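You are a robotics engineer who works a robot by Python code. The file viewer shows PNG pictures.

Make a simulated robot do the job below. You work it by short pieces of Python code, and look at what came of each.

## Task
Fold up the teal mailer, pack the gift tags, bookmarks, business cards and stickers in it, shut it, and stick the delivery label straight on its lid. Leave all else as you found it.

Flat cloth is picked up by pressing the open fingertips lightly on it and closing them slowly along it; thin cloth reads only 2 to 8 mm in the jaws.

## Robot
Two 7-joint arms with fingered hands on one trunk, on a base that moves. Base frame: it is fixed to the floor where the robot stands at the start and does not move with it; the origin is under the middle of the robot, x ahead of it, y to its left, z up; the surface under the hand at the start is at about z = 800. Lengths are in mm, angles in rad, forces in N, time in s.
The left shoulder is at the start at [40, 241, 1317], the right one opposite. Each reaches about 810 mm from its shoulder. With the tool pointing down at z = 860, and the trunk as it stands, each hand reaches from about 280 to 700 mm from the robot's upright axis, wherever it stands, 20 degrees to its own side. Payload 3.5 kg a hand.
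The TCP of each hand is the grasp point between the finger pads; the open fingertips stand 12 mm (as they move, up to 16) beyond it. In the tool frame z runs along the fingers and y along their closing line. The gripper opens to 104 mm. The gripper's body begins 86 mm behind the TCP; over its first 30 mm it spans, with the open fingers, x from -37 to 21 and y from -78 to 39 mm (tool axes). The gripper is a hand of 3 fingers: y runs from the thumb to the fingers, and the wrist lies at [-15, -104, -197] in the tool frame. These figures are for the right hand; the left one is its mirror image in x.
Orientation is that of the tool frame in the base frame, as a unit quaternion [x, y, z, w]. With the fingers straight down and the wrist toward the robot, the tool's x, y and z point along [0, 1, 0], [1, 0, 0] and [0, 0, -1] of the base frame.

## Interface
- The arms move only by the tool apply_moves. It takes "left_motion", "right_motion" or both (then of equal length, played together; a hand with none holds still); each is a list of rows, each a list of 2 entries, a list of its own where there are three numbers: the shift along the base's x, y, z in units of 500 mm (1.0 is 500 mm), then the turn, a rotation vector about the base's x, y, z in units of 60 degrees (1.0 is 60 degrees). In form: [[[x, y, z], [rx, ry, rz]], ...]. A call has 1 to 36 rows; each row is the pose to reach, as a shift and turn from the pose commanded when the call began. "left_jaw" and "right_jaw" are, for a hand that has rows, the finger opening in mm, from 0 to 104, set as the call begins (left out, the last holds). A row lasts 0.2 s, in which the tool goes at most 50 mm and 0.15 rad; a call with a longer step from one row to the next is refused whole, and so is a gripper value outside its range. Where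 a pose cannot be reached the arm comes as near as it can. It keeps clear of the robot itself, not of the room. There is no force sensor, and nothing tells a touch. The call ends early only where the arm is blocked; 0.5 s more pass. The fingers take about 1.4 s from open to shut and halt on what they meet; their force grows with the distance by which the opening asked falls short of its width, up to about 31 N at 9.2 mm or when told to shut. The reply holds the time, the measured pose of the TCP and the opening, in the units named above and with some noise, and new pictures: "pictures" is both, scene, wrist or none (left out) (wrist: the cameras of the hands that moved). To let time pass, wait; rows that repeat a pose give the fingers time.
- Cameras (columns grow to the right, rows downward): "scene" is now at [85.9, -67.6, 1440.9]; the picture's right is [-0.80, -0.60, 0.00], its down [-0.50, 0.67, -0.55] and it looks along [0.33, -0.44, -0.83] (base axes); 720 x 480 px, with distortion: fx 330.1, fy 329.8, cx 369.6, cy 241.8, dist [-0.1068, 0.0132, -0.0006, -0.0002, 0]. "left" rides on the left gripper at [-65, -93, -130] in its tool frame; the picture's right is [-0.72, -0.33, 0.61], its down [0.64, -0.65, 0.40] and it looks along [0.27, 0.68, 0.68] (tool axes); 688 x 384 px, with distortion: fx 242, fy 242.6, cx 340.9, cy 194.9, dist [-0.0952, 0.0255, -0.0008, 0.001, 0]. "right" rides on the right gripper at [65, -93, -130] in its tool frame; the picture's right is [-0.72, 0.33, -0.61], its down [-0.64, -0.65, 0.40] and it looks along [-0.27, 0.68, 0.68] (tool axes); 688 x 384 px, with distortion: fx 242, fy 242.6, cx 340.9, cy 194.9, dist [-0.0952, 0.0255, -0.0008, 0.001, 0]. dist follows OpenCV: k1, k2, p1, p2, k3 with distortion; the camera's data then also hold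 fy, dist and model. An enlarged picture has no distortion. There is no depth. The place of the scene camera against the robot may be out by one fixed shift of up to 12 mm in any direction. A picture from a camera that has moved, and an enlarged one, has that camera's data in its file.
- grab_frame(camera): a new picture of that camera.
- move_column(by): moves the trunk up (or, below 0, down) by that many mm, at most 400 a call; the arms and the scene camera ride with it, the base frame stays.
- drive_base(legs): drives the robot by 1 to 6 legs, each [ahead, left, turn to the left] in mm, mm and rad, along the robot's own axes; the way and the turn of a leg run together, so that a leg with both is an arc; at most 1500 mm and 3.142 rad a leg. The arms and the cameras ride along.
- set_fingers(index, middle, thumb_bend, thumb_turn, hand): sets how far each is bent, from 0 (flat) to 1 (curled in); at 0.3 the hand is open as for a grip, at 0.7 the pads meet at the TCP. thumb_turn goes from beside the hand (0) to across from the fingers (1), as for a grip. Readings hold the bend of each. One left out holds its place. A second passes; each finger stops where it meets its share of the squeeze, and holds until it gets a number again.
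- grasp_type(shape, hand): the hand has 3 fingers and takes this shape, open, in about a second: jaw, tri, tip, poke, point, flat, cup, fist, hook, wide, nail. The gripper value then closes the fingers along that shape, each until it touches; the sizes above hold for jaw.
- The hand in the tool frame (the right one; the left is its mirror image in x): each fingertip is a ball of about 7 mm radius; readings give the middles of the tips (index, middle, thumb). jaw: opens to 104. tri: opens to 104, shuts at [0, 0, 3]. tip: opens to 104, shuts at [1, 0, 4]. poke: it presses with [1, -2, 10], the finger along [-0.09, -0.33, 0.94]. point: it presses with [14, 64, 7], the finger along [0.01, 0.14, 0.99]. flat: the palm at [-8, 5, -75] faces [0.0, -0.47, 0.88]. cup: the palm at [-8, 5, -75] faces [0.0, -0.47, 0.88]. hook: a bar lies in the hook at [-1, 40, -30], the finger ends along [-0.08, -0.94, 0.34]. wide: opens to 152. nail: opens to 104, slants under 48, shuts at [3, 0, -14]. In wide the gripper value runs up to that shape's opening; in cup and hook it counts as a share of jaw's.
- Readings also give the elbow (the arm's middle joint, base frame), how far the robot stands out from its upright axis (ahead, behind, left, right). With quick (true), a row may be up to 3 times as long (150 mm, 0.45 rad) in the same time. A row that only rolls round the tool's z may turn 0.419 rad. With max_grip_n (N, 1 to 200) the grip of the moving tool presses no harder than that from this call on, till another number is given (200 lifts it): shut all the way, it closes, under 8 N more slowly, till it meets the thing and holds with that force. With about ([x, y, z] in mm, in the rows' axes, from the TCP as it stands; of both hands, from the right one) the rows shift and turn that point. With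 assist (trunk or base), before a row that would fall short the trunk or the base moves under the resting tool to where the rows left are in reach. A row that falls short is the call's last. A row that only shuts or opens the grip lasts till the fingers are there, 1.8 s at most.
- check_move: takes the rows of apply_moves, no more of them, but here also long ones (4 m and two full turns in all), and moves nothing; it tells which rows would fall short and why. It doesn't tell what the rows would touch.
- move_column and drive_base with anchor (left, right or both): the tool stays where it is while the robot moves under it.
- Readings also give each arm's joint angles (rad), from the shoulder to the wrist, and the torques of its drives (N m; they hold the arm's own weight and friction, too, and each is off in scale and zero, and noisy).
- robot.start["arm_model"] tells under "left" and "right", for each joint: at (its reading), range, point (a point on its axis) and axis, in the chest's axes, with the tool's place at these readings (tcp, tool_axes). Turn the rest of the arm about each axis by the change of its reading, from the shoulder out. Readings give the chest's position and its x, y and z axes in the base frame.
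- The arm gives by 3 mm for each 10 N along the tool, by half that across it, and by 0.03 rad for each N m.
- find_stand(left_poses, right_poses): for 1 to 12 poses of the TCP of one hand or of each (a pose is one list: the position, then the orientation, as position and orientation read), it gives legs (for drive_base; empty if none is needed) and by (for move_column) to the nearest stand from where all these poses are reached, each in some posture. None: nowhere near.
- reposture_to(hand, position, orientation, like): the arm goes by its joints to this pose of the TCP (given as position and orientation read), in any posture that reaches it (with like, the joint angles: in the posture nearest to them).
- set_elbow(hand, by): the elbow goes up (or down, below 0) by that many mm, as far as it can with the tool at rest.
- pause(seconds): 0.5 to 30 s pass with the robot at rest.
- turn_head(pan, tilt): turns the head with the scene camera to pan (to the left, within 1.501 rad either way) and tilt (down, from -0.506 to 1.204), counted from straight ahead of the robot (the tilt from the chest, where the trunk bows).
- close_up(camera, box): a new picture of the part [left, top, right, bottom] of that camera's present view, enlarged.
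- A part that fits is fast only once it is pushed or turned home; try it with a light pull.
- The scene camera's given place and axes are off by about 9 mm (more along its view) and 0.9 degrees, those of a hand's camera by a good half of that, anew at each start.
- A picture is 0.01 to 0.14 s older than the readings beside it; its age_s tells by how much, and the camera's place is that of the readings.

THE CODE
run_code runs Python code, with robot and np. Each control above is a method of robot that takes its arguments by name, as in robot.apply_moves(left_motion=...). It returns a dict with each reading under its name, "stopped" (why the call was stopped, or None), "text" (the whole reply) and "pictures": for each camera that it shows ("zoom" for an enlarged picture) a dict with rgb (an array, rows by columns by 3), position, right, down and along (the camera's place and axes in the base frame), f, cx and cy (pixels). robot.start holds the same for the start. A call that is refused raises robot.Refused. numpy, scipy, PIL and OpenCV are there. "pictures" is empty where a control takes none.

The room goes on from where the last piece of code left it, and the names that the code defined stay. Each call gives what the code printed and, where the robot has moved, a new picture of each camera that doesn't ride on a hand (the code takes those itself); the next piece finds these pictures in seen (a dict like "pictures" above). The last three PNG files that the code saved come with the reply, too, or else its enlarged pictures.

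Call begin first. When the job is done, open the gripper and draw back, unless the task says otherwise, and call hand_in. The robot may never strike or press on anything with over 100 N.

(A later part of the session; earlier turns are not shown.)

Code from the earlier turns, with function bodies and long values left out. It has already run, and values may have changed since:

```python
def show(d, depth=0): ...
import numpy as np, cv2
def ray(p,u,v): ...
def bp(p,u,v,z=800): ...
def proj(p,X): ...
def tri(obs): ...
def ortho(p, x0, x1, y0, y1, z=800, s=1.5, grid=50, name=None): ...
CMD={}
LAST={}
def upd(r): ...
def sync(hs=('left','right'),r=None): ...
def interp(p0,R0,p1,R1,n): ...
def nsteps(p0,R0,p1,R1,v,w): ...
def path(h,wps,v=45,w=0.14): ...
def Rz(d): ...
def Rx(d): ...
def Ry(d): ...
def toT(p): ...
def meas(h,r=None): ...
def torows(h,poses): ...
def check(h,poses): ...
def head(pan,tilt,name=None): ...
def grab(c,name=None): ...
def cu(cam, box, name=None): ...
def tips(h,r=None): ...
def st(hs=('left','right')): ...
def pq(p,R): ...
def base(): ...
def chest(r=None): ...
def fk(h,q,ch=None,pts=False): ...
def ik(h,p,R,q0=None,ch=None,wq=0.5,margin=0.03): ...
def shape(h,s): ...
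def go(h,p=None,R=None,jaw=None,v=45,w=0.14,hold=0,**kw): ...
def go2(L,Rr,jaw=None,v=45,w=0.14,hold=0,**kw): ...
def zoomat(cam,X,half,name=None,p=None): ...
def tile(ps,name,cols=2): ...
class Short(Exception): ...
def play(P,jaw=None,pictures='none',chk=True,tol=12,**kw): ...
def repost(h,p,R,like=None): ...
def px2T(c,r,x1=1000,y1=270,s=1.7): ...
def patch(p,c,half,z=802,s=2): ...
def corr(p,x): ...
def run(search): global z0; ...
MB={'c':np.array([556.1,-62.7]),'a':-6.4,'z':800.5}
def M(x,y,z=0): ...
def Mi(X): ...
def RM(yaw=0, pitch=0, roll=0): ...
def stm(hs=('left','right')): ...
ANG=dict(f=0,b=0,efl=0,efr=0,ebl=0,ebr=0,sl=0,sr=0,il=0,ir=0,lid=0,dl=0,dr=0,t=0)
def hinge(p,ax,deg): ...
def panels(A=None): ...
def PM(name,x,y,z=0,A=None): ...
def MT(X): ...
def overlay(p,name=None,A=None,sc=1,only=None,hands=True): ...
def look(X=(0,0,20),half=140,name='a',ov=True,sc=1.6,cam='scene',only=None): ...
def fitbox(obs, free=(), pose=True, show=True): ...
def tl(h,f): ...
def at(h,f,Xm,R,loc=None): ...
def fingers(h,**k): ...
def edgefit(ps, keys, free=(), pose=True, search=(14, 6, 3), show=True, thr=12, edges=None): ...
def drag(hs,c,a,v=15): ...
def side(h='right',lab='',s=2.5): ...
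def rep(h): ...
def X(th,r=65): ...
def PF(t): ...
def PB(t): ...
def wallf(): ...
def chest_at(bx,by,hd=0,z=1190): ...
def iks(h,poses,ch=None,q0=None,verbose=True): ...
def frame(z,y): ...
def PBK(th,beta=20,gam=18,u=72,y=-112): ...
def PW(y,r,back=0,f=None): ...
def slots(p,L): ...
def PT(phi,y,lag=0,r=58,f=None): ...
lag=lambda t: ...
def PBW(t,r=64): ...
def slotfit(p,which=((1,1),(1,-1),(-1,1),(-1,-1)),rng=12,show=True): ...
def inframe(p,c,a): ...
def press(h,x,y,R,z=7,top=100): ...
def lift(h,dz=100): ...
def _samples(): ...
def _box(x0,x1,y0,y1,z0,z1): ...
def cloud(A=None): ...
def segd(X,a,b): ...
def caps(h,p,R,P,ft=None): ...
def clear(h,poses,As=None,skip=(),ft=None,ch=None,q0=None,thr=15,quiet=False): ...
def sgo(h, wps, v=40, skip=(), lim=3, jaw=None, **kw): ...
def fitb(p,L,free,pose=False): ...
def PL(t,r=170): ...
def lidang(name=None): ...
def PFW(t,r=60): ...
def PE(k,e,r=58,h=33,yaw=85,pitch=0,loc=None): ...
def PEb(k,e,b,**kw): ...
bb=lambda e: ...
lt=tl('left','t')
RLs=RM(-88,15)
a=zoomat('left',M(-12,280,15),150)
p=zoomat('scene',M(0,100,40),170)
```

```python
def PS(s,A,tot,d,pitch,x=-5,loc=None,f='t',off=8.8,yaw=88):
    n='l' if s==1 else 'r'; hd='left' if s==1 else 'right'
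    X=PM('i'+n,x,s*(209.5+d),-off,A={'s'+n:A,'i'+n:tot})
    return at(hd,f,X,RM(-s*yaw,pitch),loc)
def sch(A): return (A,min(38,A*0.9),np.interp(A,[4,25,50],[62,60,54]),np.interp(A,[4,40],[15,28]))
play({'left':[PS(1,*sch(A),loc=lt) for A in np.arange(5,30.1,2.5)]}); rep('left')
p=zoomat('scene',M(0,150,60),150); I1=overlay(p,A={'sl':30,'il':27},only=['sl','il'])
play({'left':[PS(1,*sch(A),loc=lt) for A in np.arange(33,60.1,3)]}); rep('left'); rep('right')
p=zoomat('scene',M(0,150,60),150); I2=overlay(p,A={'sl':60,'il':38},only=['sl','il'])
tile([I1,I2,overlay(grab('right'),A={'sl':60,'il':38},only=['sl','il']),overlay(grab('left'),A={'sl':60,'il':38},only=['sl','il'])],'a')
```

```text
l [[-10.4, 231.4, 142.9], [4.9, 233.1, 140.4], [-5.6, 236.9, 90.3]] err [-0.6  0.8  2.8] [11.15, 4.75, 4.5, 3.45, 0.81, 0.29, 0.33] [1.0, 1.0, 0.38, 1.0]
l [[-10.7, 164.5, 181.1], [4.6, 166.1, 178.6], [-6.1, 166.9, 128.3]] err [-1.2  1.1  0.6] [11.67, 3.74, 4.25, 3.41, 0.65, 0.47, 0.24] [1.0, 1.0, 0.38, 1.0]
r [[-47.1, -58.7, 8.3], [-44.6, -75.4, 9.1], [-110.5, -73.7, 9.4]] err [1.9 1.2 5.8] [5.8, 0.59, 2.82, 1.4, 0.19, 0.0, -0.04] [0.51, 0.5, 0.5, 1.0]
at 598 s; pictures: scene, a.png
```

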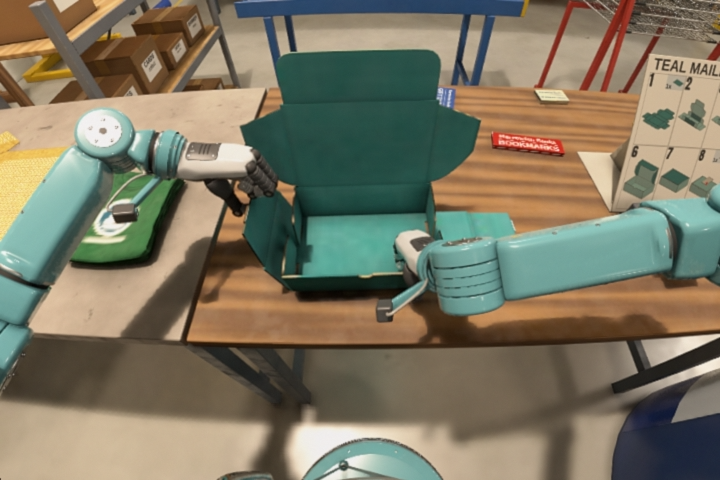

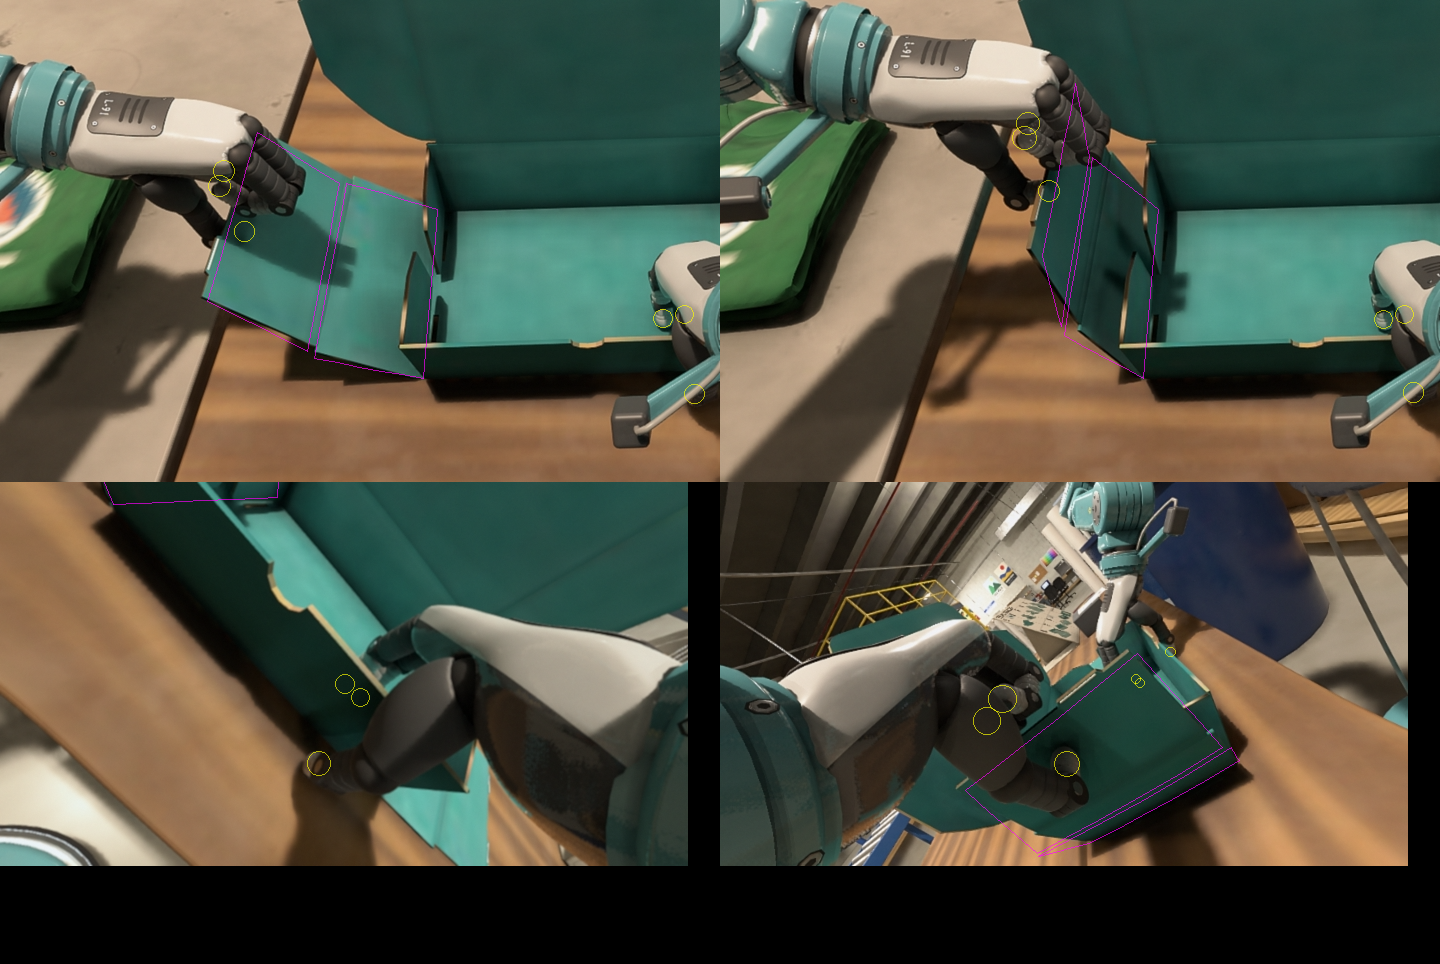

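```python
seq=[(72,17,52,28),(76,17,52,28),(80,17,53,28),(84,17,54,28),(88,18,54,28)]
play({'left':[PS(1,*a,loc=lt) for a in seq]}); rep('left')
p=zoomat('scene',M(0,130,60),130); I1=overlay(p,A={'sl':88,'il':18},only=['sl','il'])
seq=[(90,t,55,np.interp(t,[20,90],[28,10])) for t in np.arange(22,62.1,5)]
play({'left':[PS(1,*a,loc=lt) for a in seq]}); rep('left'); rep('right')
p=zoomat('scene',M(0,130,60),130); I2=overlay(p,A={'sl':90,'il':62},only=['sl','il'])
tile([I1,I2,overlay(grab('left'),A={'sl':90,'il':62},only=['sl','il'])],'a')
```

```text
l [[-9.1, 118.0, 190.8], [6.3, 119.5, 188.3], [-4.5, 120.4, 138.0]] err [0.5 0.5 0.3] [12.94, 2.42, 3.54, 2.73, 0.49, 0.47, 0.3] [1.0, 1.0, 0.38, 1.0]
l [[-9.8, 65.5, 167.3], [5.5, 67.6, 165.1], [-5.1, 78.0, 115.9]] err [-0.1  0.9  0. ] [12.46, 1.63, 3.93, 3.46, 0.31, 0.56, 0.29] [1.0, 1.0, 0.38, 1.0]
r [[-49.9, -56.7, 8.9], [-45.3, -73.9, 8.5], [-111.2, -72.2, 8.8]] err [1.2 2.7 5.2] [5.91, 0.32, 2.67, 1.89, 0.37, -0.05, 0.0] [0.51, 0.51, 0.5, 1.0]
at 603 s; pictures: scene, a.png
```

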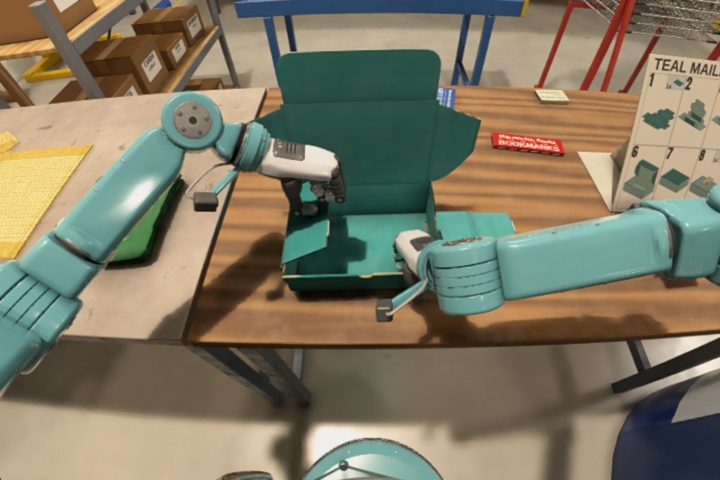

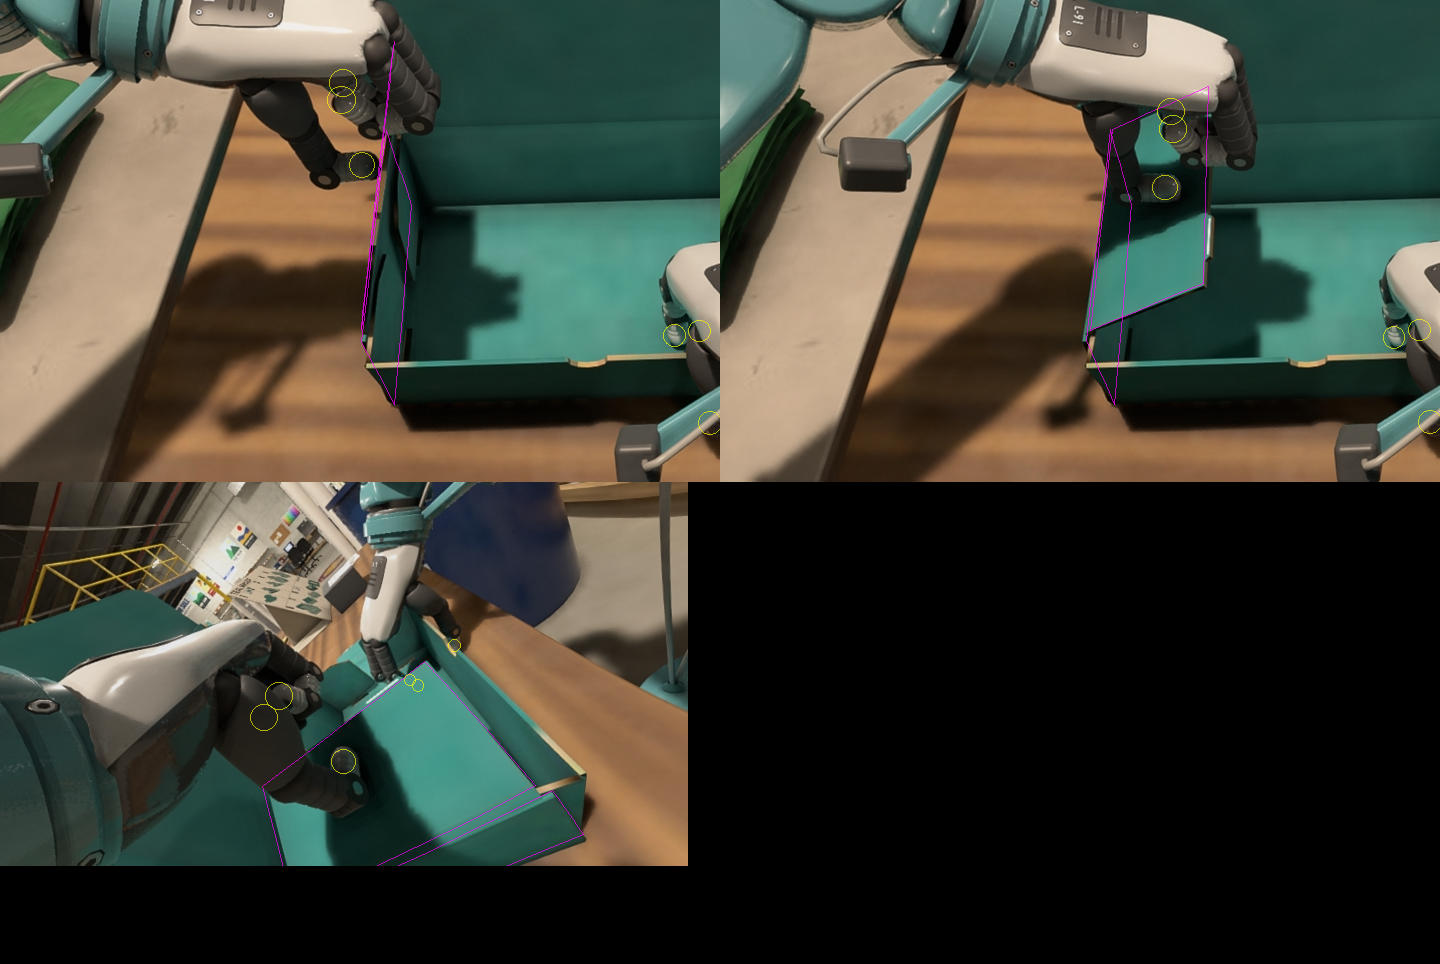

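```python
seq=[(90,t,55,np.interp(t,[20,90],[28,5])) for t in np.arange(67,102.1,5)]
play({'left':[PS(1,*a,loc=lt) for a in seq]}); rep('left'); rep('right')
p=zoomat('scene',M(0,130,60),130); I1=overlay(p,A={'sl':90,'il':102},only=['sl','il'])
seq=[(90,90,55,5),(86,75,55,10),(80,60,55,15),(72,50,55,20),(64,42,55,24),(56,35,55,26),(48,28,55,28),(40,22,55,28)]
play({'left':[PS(1,*a,loc=lt) for a in seq]}); rep('left')
p=zoomat('scene',M(0,150,60),130); p['sc']=1.5; overlay(p,'b',A={'sl':60,'il':45},only=['sl','il'],sc=1.5)
w=grab('left')
tile([I1,overlay(w,A={'sl':60,'il':45},only=['sl','il'])],'a')
```

```text
l [[-9.7, 41.6, 126.1], [5.6, 44.1, 124.3], [-4.3, 64.1, 78.8]] err [-0.3 -0.3  0.5] [11.56, 1.23, 2.54, 3.01, 0.22, 0.21, 0.26] [1.0, 1.0, 0.38, 1.0]
r [[-48.3, -57.2, 8.6], [-45.7, -73.9, 8.6], [-111.5, -72.2, 8.9]] err [0.9 2.7 5.3] [5.96, 0.59, 2.69, 1.96, 0.35, -0.06, -0.02] [0.51, 0.51, 0.5, 1.0]
l [[-10.1, 218.9, 150.8], [5.3, 220.5, 148.3], [-6.1, 220.6, 98.8]] err [-0.1 -0.4 -1.1] [11.47, 5.03, 3.79, 2.52, 0.45, 0.07, 0.28] [1.0, 1.0, 0.38, 1.0]
at 607 s; pictures: scene, b.png, a.png
```

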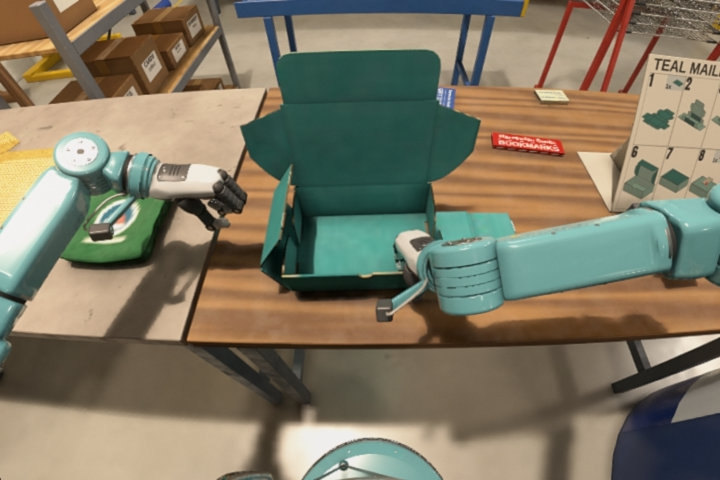

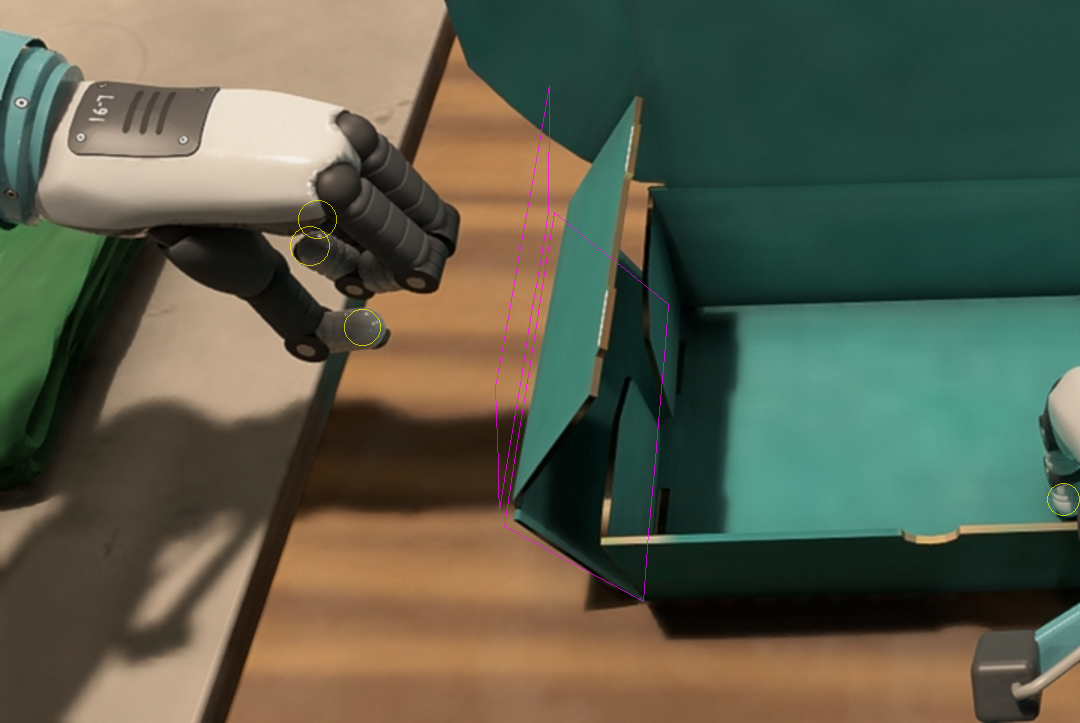

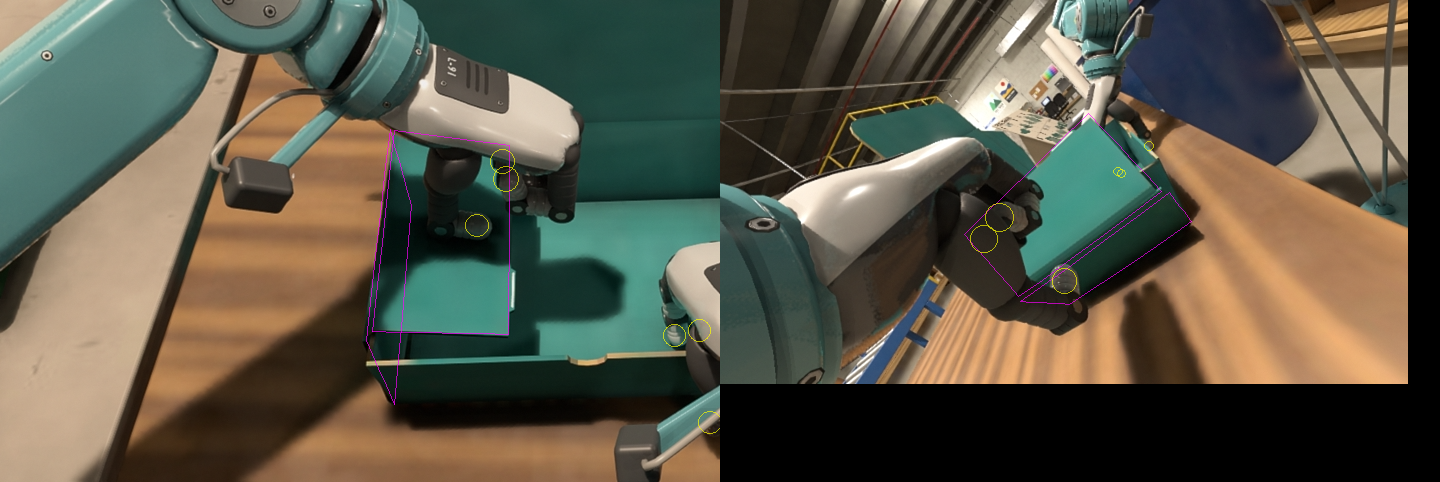

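```python
fitb(p,[(516,513,'sl',-82,203.5),(594,398,'il',-75,286),(638,98,'il',75,286)],['sl','il'])
def ROLL(s,A,tot,d=50,h=55,pitch=None,dist=None,x=0,push=0):
    n='l' if s==1 else 'r'; AA={'s'+n:A,'i'+n:tot}
    Pf=PM('i'+n,x,s*(209.5+d),-8.8,A=AA); Pt=PM('s'+n,x,s*(125+h),-8.8+push,A=AA)
    v=Pf-Pt; D=np.linalg.norm(v); pit=np.degrees(np.arctan2(v[2],-s*v[1]))
    if pitch is not None: pit=pitch
    if dist is not None: D=dist
    R=RM(-s*90,pit); tcp=M(*Pf)-R.apply([0,D/2,3.5])
    return (tcp,R),D-14,pit
shape('left','jaw'); go('left',jaw=57,hold=4); print(LAST['left_fingertips'])
A0,T0=ANG['sl'],ANG['il']
pre=[ROLL(1,A0-14,T0-8,pitch=45,dist=71)[0]]
S1=[(A0+(90-A0)*u,T0+10*u,45-6*u) for u in np.linspace(0,1,8)]
P1=[ROLL(1,A,T,pitch=pt,dist=71)[0] for A,T,pt in S1]
clear('left',path('left',pre,15)); clear('left',P1,[{'sl':A,'il':T} for A,T,pt in S1])
for T,h in((75,58),(80,57),(90,55),(100,54),(110,53),(120,51),(130,49),(140,45),(150,41),(160,37),(170,34),(180,32)):
    P,w,pit=ROLL(1,90,T,h=h); print(T,Mi(P[0]).round(1),round(w,1),round(pit,1))
```

```text
box [487.6 -65. ] 2.79 {'sl': 65.2, 'il': 60.4} res mm [3.3 1.6 1.5]
[[-6.0, 36.3, 3.8], [10.7, 34.8, 3.8], [-0.2, -35.9, 3.0]]
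left ik err 0.0 margin 0.51 close: []
left ik err 0.0 margin 0.60 close: [('mid2', 'il', 1, 7), ('idx2', 'il', 1, 0), ('thb2', 'sl', 1, 7), ('thb2', 'ebl', 9, 7), ('thb2', 'efl', 14, 7), ('thb2', 'il', 14, 5)]
75 [ -0.  106.2  82.9] 59.9 38.4
80 [ -0.  105.2  80.4] 59.4 35.5
90 [  0.  103.6  75.1] 57.8 29.9
100 [ -0.  102.8  70.2] 55.0 23.5
110 [  0.  102.7  65.2] 51.6 17.2
120 [ -0.  103.5  59.8] 47.8 11.6
130 [ -0.  104.9  54.7] 43.2 6.0
140 [  0.  107.2  48.9] 38.0 2.6
150 [  0.  110.1  43.6] 31.7 -0.3
160 [  0.  113.6  38.8] 24.6 -2.5
170 [ -0.  117.4  35.3] 16.7 -5.3
180 [  0.  121.5  32.9] 8.3 -9.0
at 611 s; pictures: scene
```

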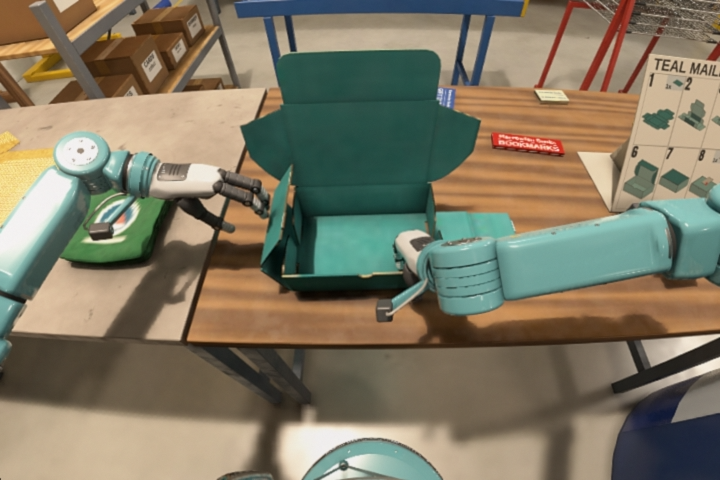

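```python
sgo('left',pre,v=25)
play({'left':path('left',[P1[0]],8)+P1[1:]}); rep('left')
play({'left':[ROLL(1,90,T,h=h,dist=71)[0] for T,h in((75,58),(80,57),(85,56),(90,55))]}); rep('left')
VIEW=lambda s,A,T: overlay(zoomat('scene',M(0,110*s,50),110),A={'s'+'rl'[s>0]:A,'i'+'rl'[s>0]:T},only=['s'+'rl'[s>0],'i'+'rl'[s>0]])
I=[VIEW(1,90,90)]
def rollto(s,T,h,d=50,dw=0):
    hd='left' if s==1 else 'right'
    P,w,pit=ROLL(s,90,T,d=d,h=h); go(hd,*P,jaw=max(0,w+dw),v=4,w=0.06); print(T,round(w,1),LAST[hd+'_grip_width'],end=' '); rep(hd)
for T,h in((101,54),(111,53),(121,51),(131,49)): rollto(1,T,h)
I.append(VIEW(1,90,131)); I.append(overlay(grab('left'),A={'sl':90,'il':131},only=['sl','il']))
tile(I,'a'); rep('right')
```

```text
l [[-4.3, 77.6, 107.5], [11.9, 78.2, 107.5], [1.3, 134.1, 62.6]] err [1.6 1.2 0.3] [11.22, 3.9, 2.69, 3.86, 0.53, 0.02, 0.25] [0.48, 0.48, 0.47, 1.0]
l [[-5.3, 71.1, 90.8], [11.0, 71.8, 90.8], [0.2, 134.9, 55.8]] err [0.6 1.2 0.7] [11.29, 3.63, 3.25, 3.37, 0.51, 0.11, 0.25] [0.48, 0.48, 0.5, 1.0]
101 54.6 51.4 l [[-6.2, 70.7, 78.9], [11.7, 69.7, 79.6], [0.3, 131.1, 53.5]] err [ 0.4 -0.6  0.2] [11.8, 2.89, 2.2, 2.82, 0.37, 0.13, 0.31] [0.5, 0.49, 0.5, 1.0]
111 51.2 51.7 l [[-6.8, 71.4, 72.5], [11.1, 70.4, 73.0], [-0.4, 134.2, 53.9]] err [-0.2  0.9  2.2] [11.12, 2.69, 2.29, 2.57, -0.02, -0.02, 0.2] [0.51, 0.49, 0.5, 1.0]
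121 47.3 47.1 l [[-5.5, 73.4, 64.5], [11.8, 71.6, 66.2], [-0.3, 132.2, 54.7]] err [0.4 0.2 3.3] [10.33, 3.19, 2.04, 1.82, -0.19, 0.01, 0.17] [0.53, 0.51, 0.52, 1.0]
131 42.7 45.8 l [[-5.6, 75.4, 59.8], [11.6, 72.4, 61.1], [-0.3, 133.0, 54.9]] err [ 0.2 -0.4  6.2] [7.83, 2.78, -0.16, 0.44, -0.9, -0.45, 0.03] [0.53, 0.51, 0.53, 1.0]
r [[-47.3, -57.6, 8.6], [-44.7, -75.3, 9.0], [-110.6, -73.6, 9.3]] err [1.8 1.3 5.7] [6.0, 0.99, 2.3, 1.53, 0.34, -0.14, -0.02] [0.51, 0.5, 0.5, 1.0]
at 620 s; pictures: scene, a.png
```

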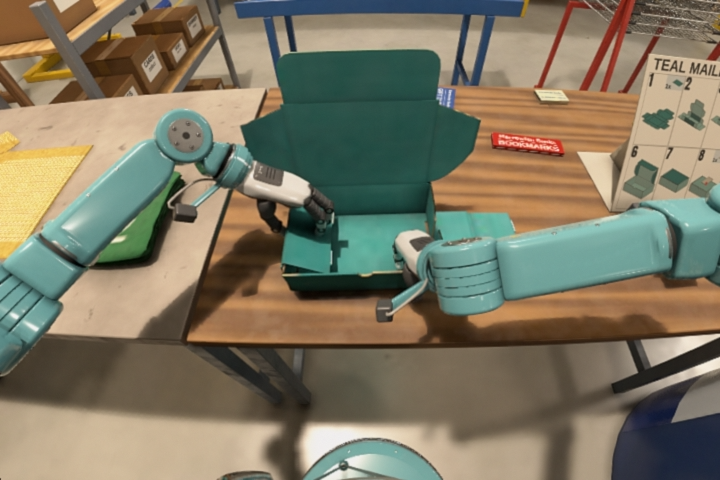

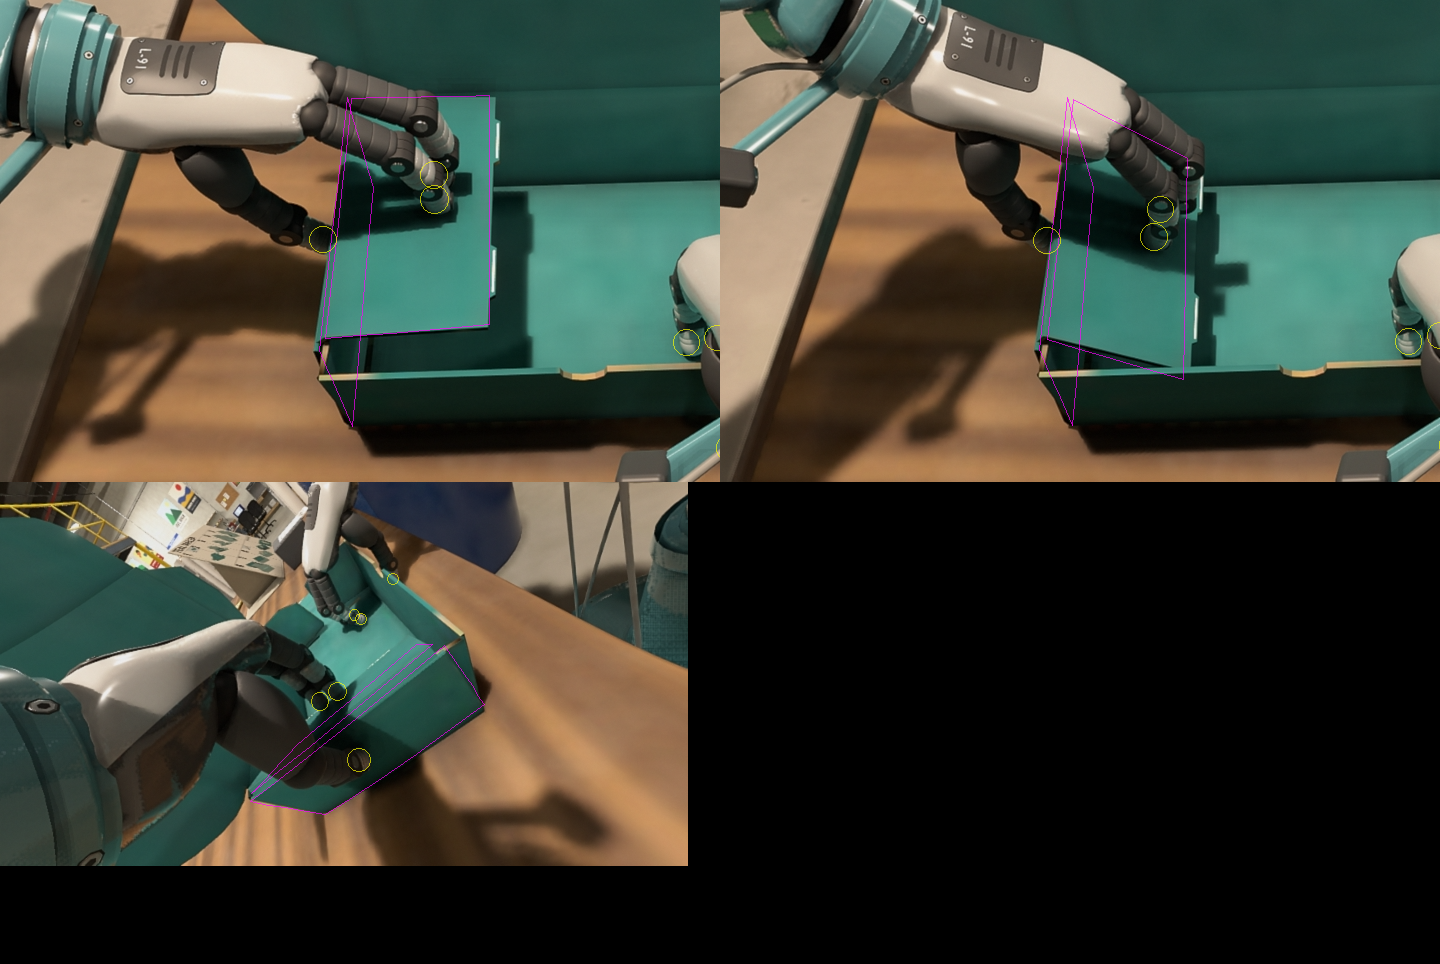

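```python
z1=zoomat('scene',M(-70,120,75),60); z2=zoomat('left',M(-75,120,75),60)
for T,h in((111,53),(95,55)): rollto(1,T,h)
go('right',M(-80,-70,17),v=5); go('right',M(-65,-70,17),v=4); rep('right')
ANG['f']=88
z3=overlay(zoomat('scene',M(-70,100,65),70),only=['f']); z4=zoomat('left',M(-75,120,75),60)
tile([z1,z2,z3,z4],'a')
```

```text
111 51.2 50.0 l [[-5.1, 71.1, 71.9], [12.3, 71.3, 72.3], [0.8, 132.8, 54.7]] err [1.  0.2 1.1] [12.58, 2.9, 3.14, 2.86, 0.47, 0.16, 0.33] [0.51, 0.51, 0.51, 1.0]
95 56.2 53.5 l [[-7.2, 71.8, 84.8], [10.3, 71.8, 86.2], [-1.0, 134.1, 56.0]] err [-0.9  0.8  0.1] [12.36, 1.91, 3.92, 4.3, 0.85, 0.24, 0.25] [0.49, 0.5, 0.5, 1.0]
r [[-34.5, -58.8, 14.2], [-31.7, -74.8, 15.5], [-98.2, -73.8, 14.3]] err [0.  1.1 1.5] [7.96, -0.05, 4.67, 1.98, -0.67, -0.06, 0.0] [0.51, 0.51, 0.52, 1.0]
at 625 s; pictures: scene, a.png
```

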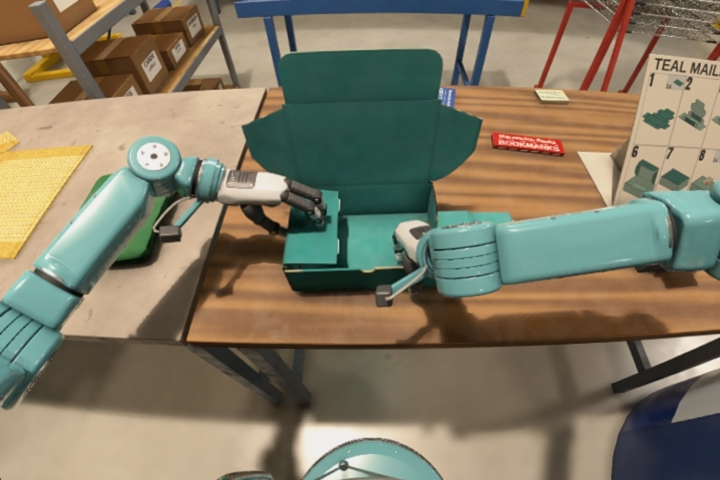

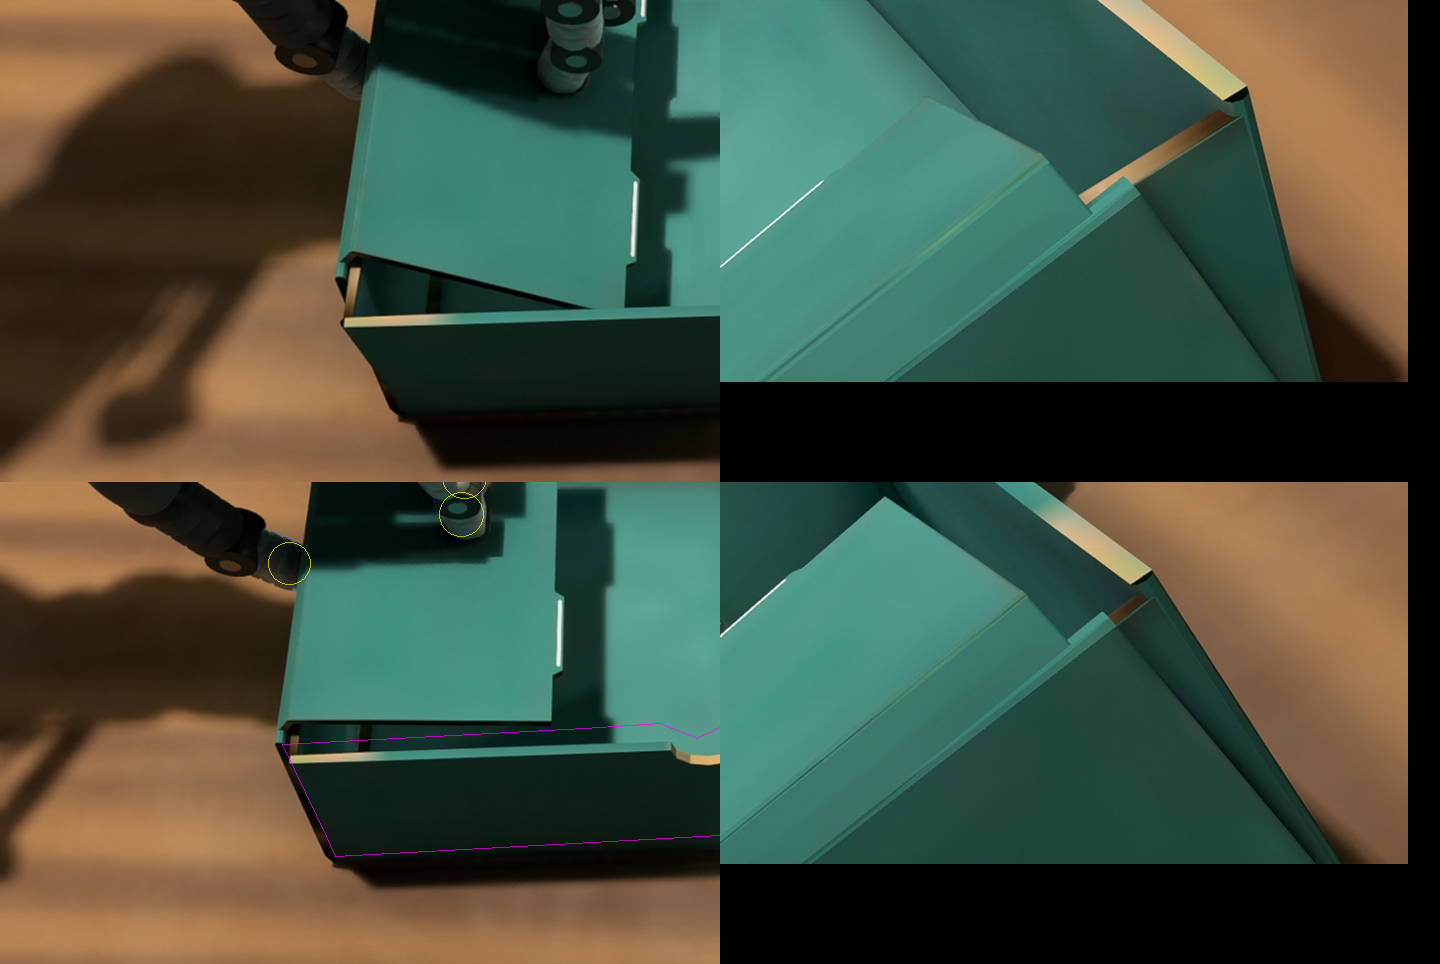

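```python
go('right',M(-62,-70,14),v=3); go('right',M(-62,-70,9),v=3); rep('right')
p=zoomat('scene',M(-30,60,50),110); p['sc']=1.5
overlay(p,'b',sc=1.5,A={'sl':90,'il':95}); z4=zoomat('left',M(-75,120,75),60,'a')
```

```text
r [[-31.0, -58.4, 7.3], [-27.8, -75.2, 7.9], [-94.3, -73.1, 8.4]] err [0.5 1.4 2.5] [6.69, 0.9, 3.13, 1.67, -0.15, -0.18, 0.03] [0.51, 0.51, 0.5, 1.0]
at 627 s; pictures: scene, b.png, a.png
```

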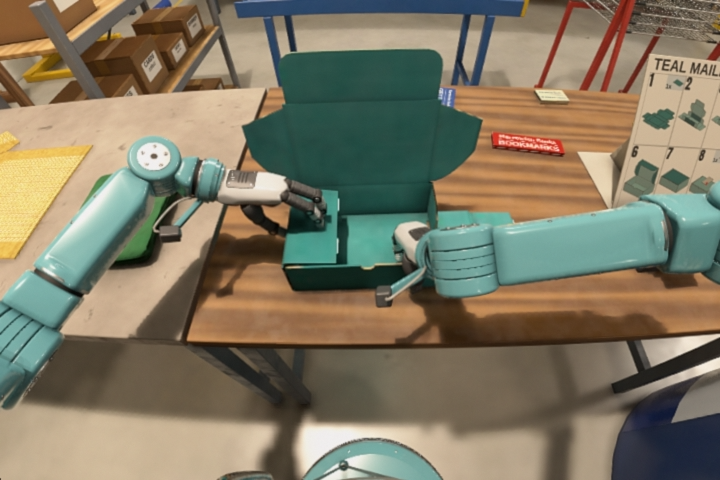

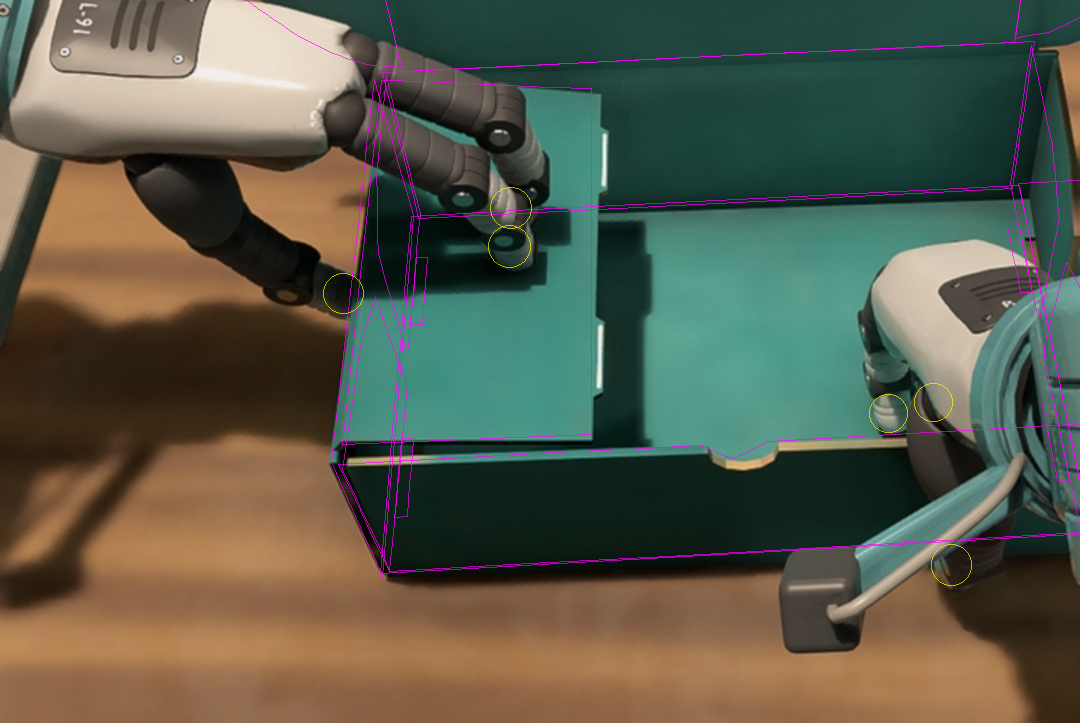

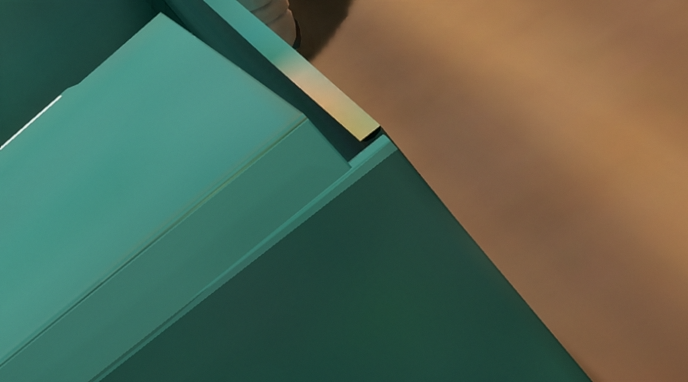

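```python
ANG.update(sl=90,il=95,f=89)
fitb(p,[(601,95,'il',75,286),(592,439,'il',-75,286),(709,447,'f',-159,11),(778,441,'f',-159,-11),(1057,51,'b',158,-122),(1030,199,'base',81,-121),(347,459,'f',-159,122),(386,574,'base',-82.5,126)],['il','b','f'],pose=True)
for T,h in((111,53),(121,51),(131,49),(140,45),(150,40)): rollto(1,T,h)
I=[VIEW(1,90,150),zoomat('left',M(-75,120,75),60)]
tile(I,'a'); rep('right')
```

```text
box [484.7 -69.4] 1.28 {'il': 95.7, 'b': 84.6, 'f': 89.7} res mm [2.9 2.1 1.3 1.1 0.9 1.4 0.5 1.2]
111 51.2 48.3 l [[-5.7, 74.1, 69.4], [10.7, 71.7, 70.2], [-0.2, 133.9, 52.4]] err [-0.2  1.1  0.2] [11.75, 2.37, 1.84, 3.4, 0.5, 0.33, 0.33] [0.52, 0.51, 0.52, 1.0]
121 47.3 46.3 l [[-5.8, 75.4, 63.5], [9.7, 73.9, 63.3], [-0.5, 133.9, 53.3]] err [-0.3  0.4  2.7] [11.23, 0.97, 2.35, 3.1, 0.38, 0.42, 0.3] [0.53, 0.52, 0.52, 1.0]
131 42.7 38.0 l [[-6.0, 82.1, 54.5], [10.8, 81.4, 55.6], [-0.7, 130.9, 52.1]] err [-0.   1.1  1.9] [11.86, 0.22, 2.47, 3.42, 0.65, 0.78, 0.33] [0.57, 0.56, 0.55, 1.0]
140 38.0 36.2 l [[-5.0, 84.6, 47.2], [12.6, 83.1, 49.2], [1.7, 130.7, 47.0]] err [1.1 0.7 1.5] [11.51, 0.48, 2.28, 2.15, 0.43, 0.34, 0.2] [0.58, 0.57, 0.56, 1.0]
150 31.7 30.4 l [[-6.1, 94.2, 42.7], [10.7, 92.3, 43.6], [-1.4, 130.3, 43.5]] err [-0.2  2.3  2.8] [10.57, -0.78, 2.42, 2.93, 0.65, 0.68, 0.32] [0.63, 0.61, 0.59, 1.0]
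r [[-25.4, -56.6, 10.6], [-22.9, -72.8, 10.2], [-88.6, -72.1, 10.2]] err [1.1 0.1 4.4] [6.34, -0.12, 3.37, 1.72, 0.11, 0.37, 0.03] [0.51, 0.51, 0.52, 1.0]
at 632 s; pictures: scene, a.png
```

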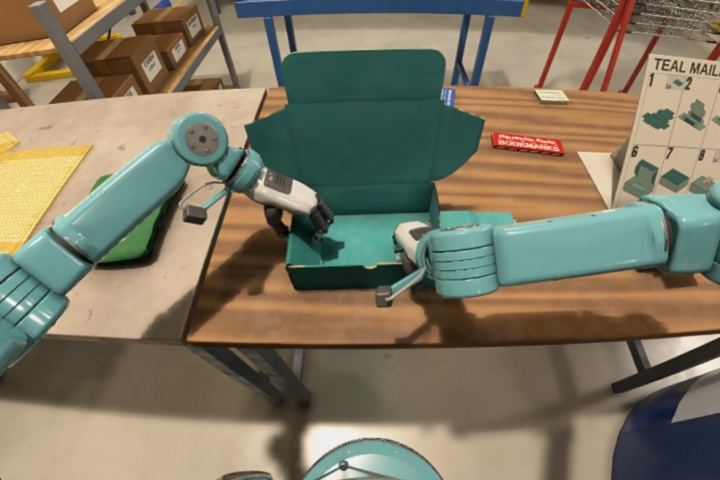

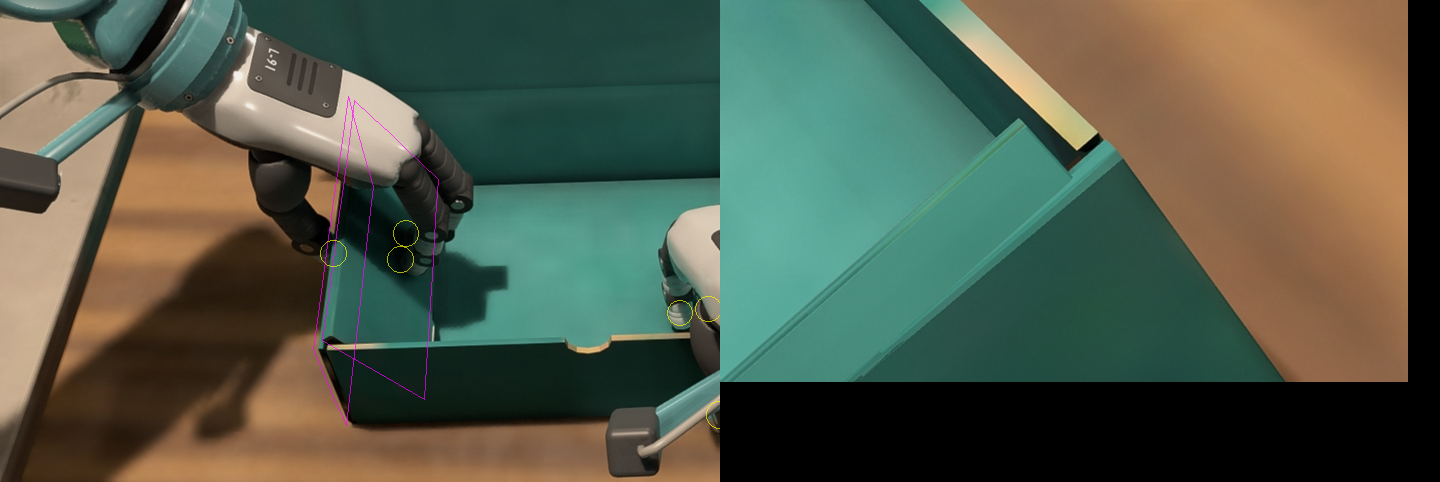

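```python
MB['c']=MB['c']+Rz(MB['a']).apply([0,-2.5,0])[:2]
I=[]
for T,h in((159,36),(167,33),(174,30)):
    rollto(1,T,h); I.append(zoomat('scene',M(20,115,20),60))
P,w,pit=ROLL(1,90,180,h=29); go('left',*P,jaw=3,v=3,w=0.05,hold=3); print(LAST['left_grip_width']); rep('left'); rep('right')
I.append(zoomat('scene',M(20,115,20),60)); tile(I,'a')
```

```text
159 25.3 20.6 l [[-6.7, 102.7, 36.4], [8.8, 100.9, 36.1], [-2.6, 123.1, 38.1]] err [-1.6  1.8 -0.5] [12.7, -0.66, 3.44, 3.61, 0.77, 0.57, 0.4] [0.68, 0.67, 0.64, 1.0]
167 19.0 19.2 l [[-6.8, 98.6, 31.3], [10.3, 98.9, 30.1], [-0.5, 132.6, 33.6]] err [-0.6 -1.1  0.5] [12.92, 2.61, 3.54, 2.69, -0.19, -0.12, 0.32] [0.62, 0.62, 0.63, 1.0]
174 13.2 14.8 l [[-7.4, 103.8, 29.7], [10.3, 104.2, 29.8], [-2.0, 124.7, 32.0]] err [-0.6 -2.3 -0.4] [12.73, 4.5, 4.07, 1.43, -0.46, -0.18, 0.24] [0.67, 0.66, 0.66, 1.0]
12.1
l [[-5.4, 106.6, 30.2], [9.4, 106.1, 30.7], [-0.7, 124.6, 33.7]] err [-0.  -3.7  1.9] [11.86, 5.06, 3.63, 0.75, -0.63, -0.45, 0.21] [0.68, 0.67, 0.67, 1.0]
r [[-25.0, -53.0, 10.4], [-22.3, -69.2, 9.9], [-88.0, -68.9, 10.2]] err [1.6 0.9 4.3] [6.49, 1.68, 3.02, 1.4, 0.09, -0.34, 0.0] [0.51, 0.51, 0.52, 1.0]
at 637 s; pictures: scene, a.png
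```

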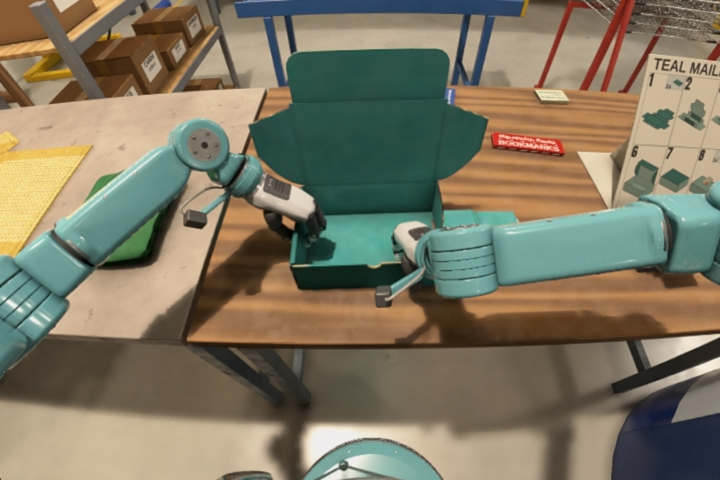

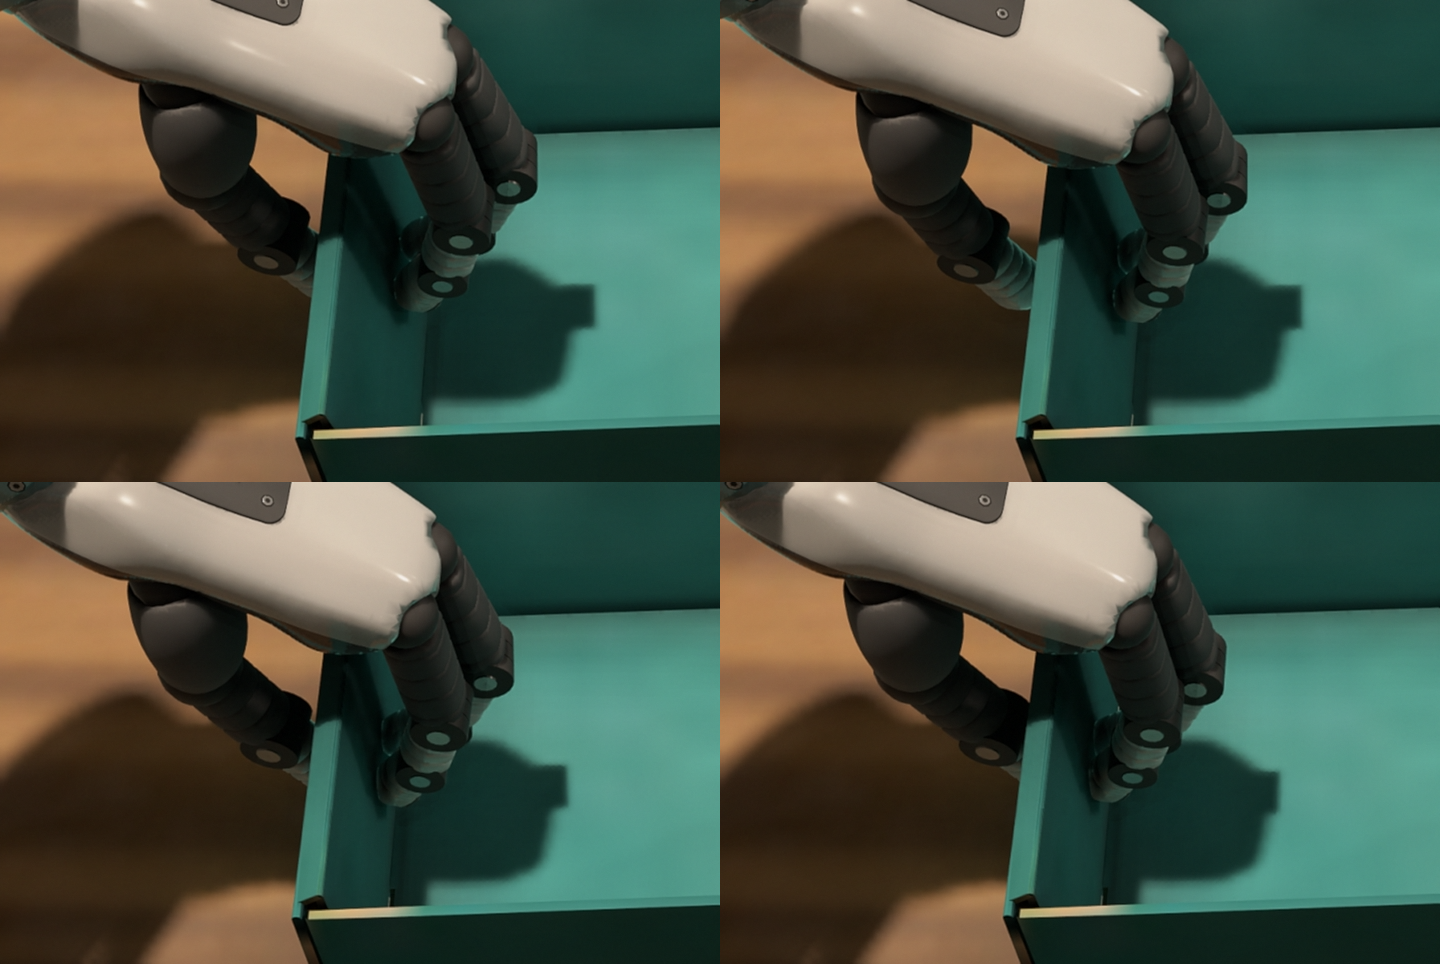

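```python
go('left',CMD['left'][0]+Rz(MB['a']).apply([0,-5,0]),jaw=50,hold=4); 
go('left',CMD['left'][0]+[0,0,90],v=20); go('left',CMD['left'][0]+[-40,110,30])
ANG.update(sl=90,il=180)
p=zoomat('scene',M(0,60,40),110); p['sc']=1.5; overlay(p,'b',sc=1.5)
z=zoomat('scene',M(20,115,10),45,'a')
```

```text
at 642 s; pictures: scene, b.png, a.png
```

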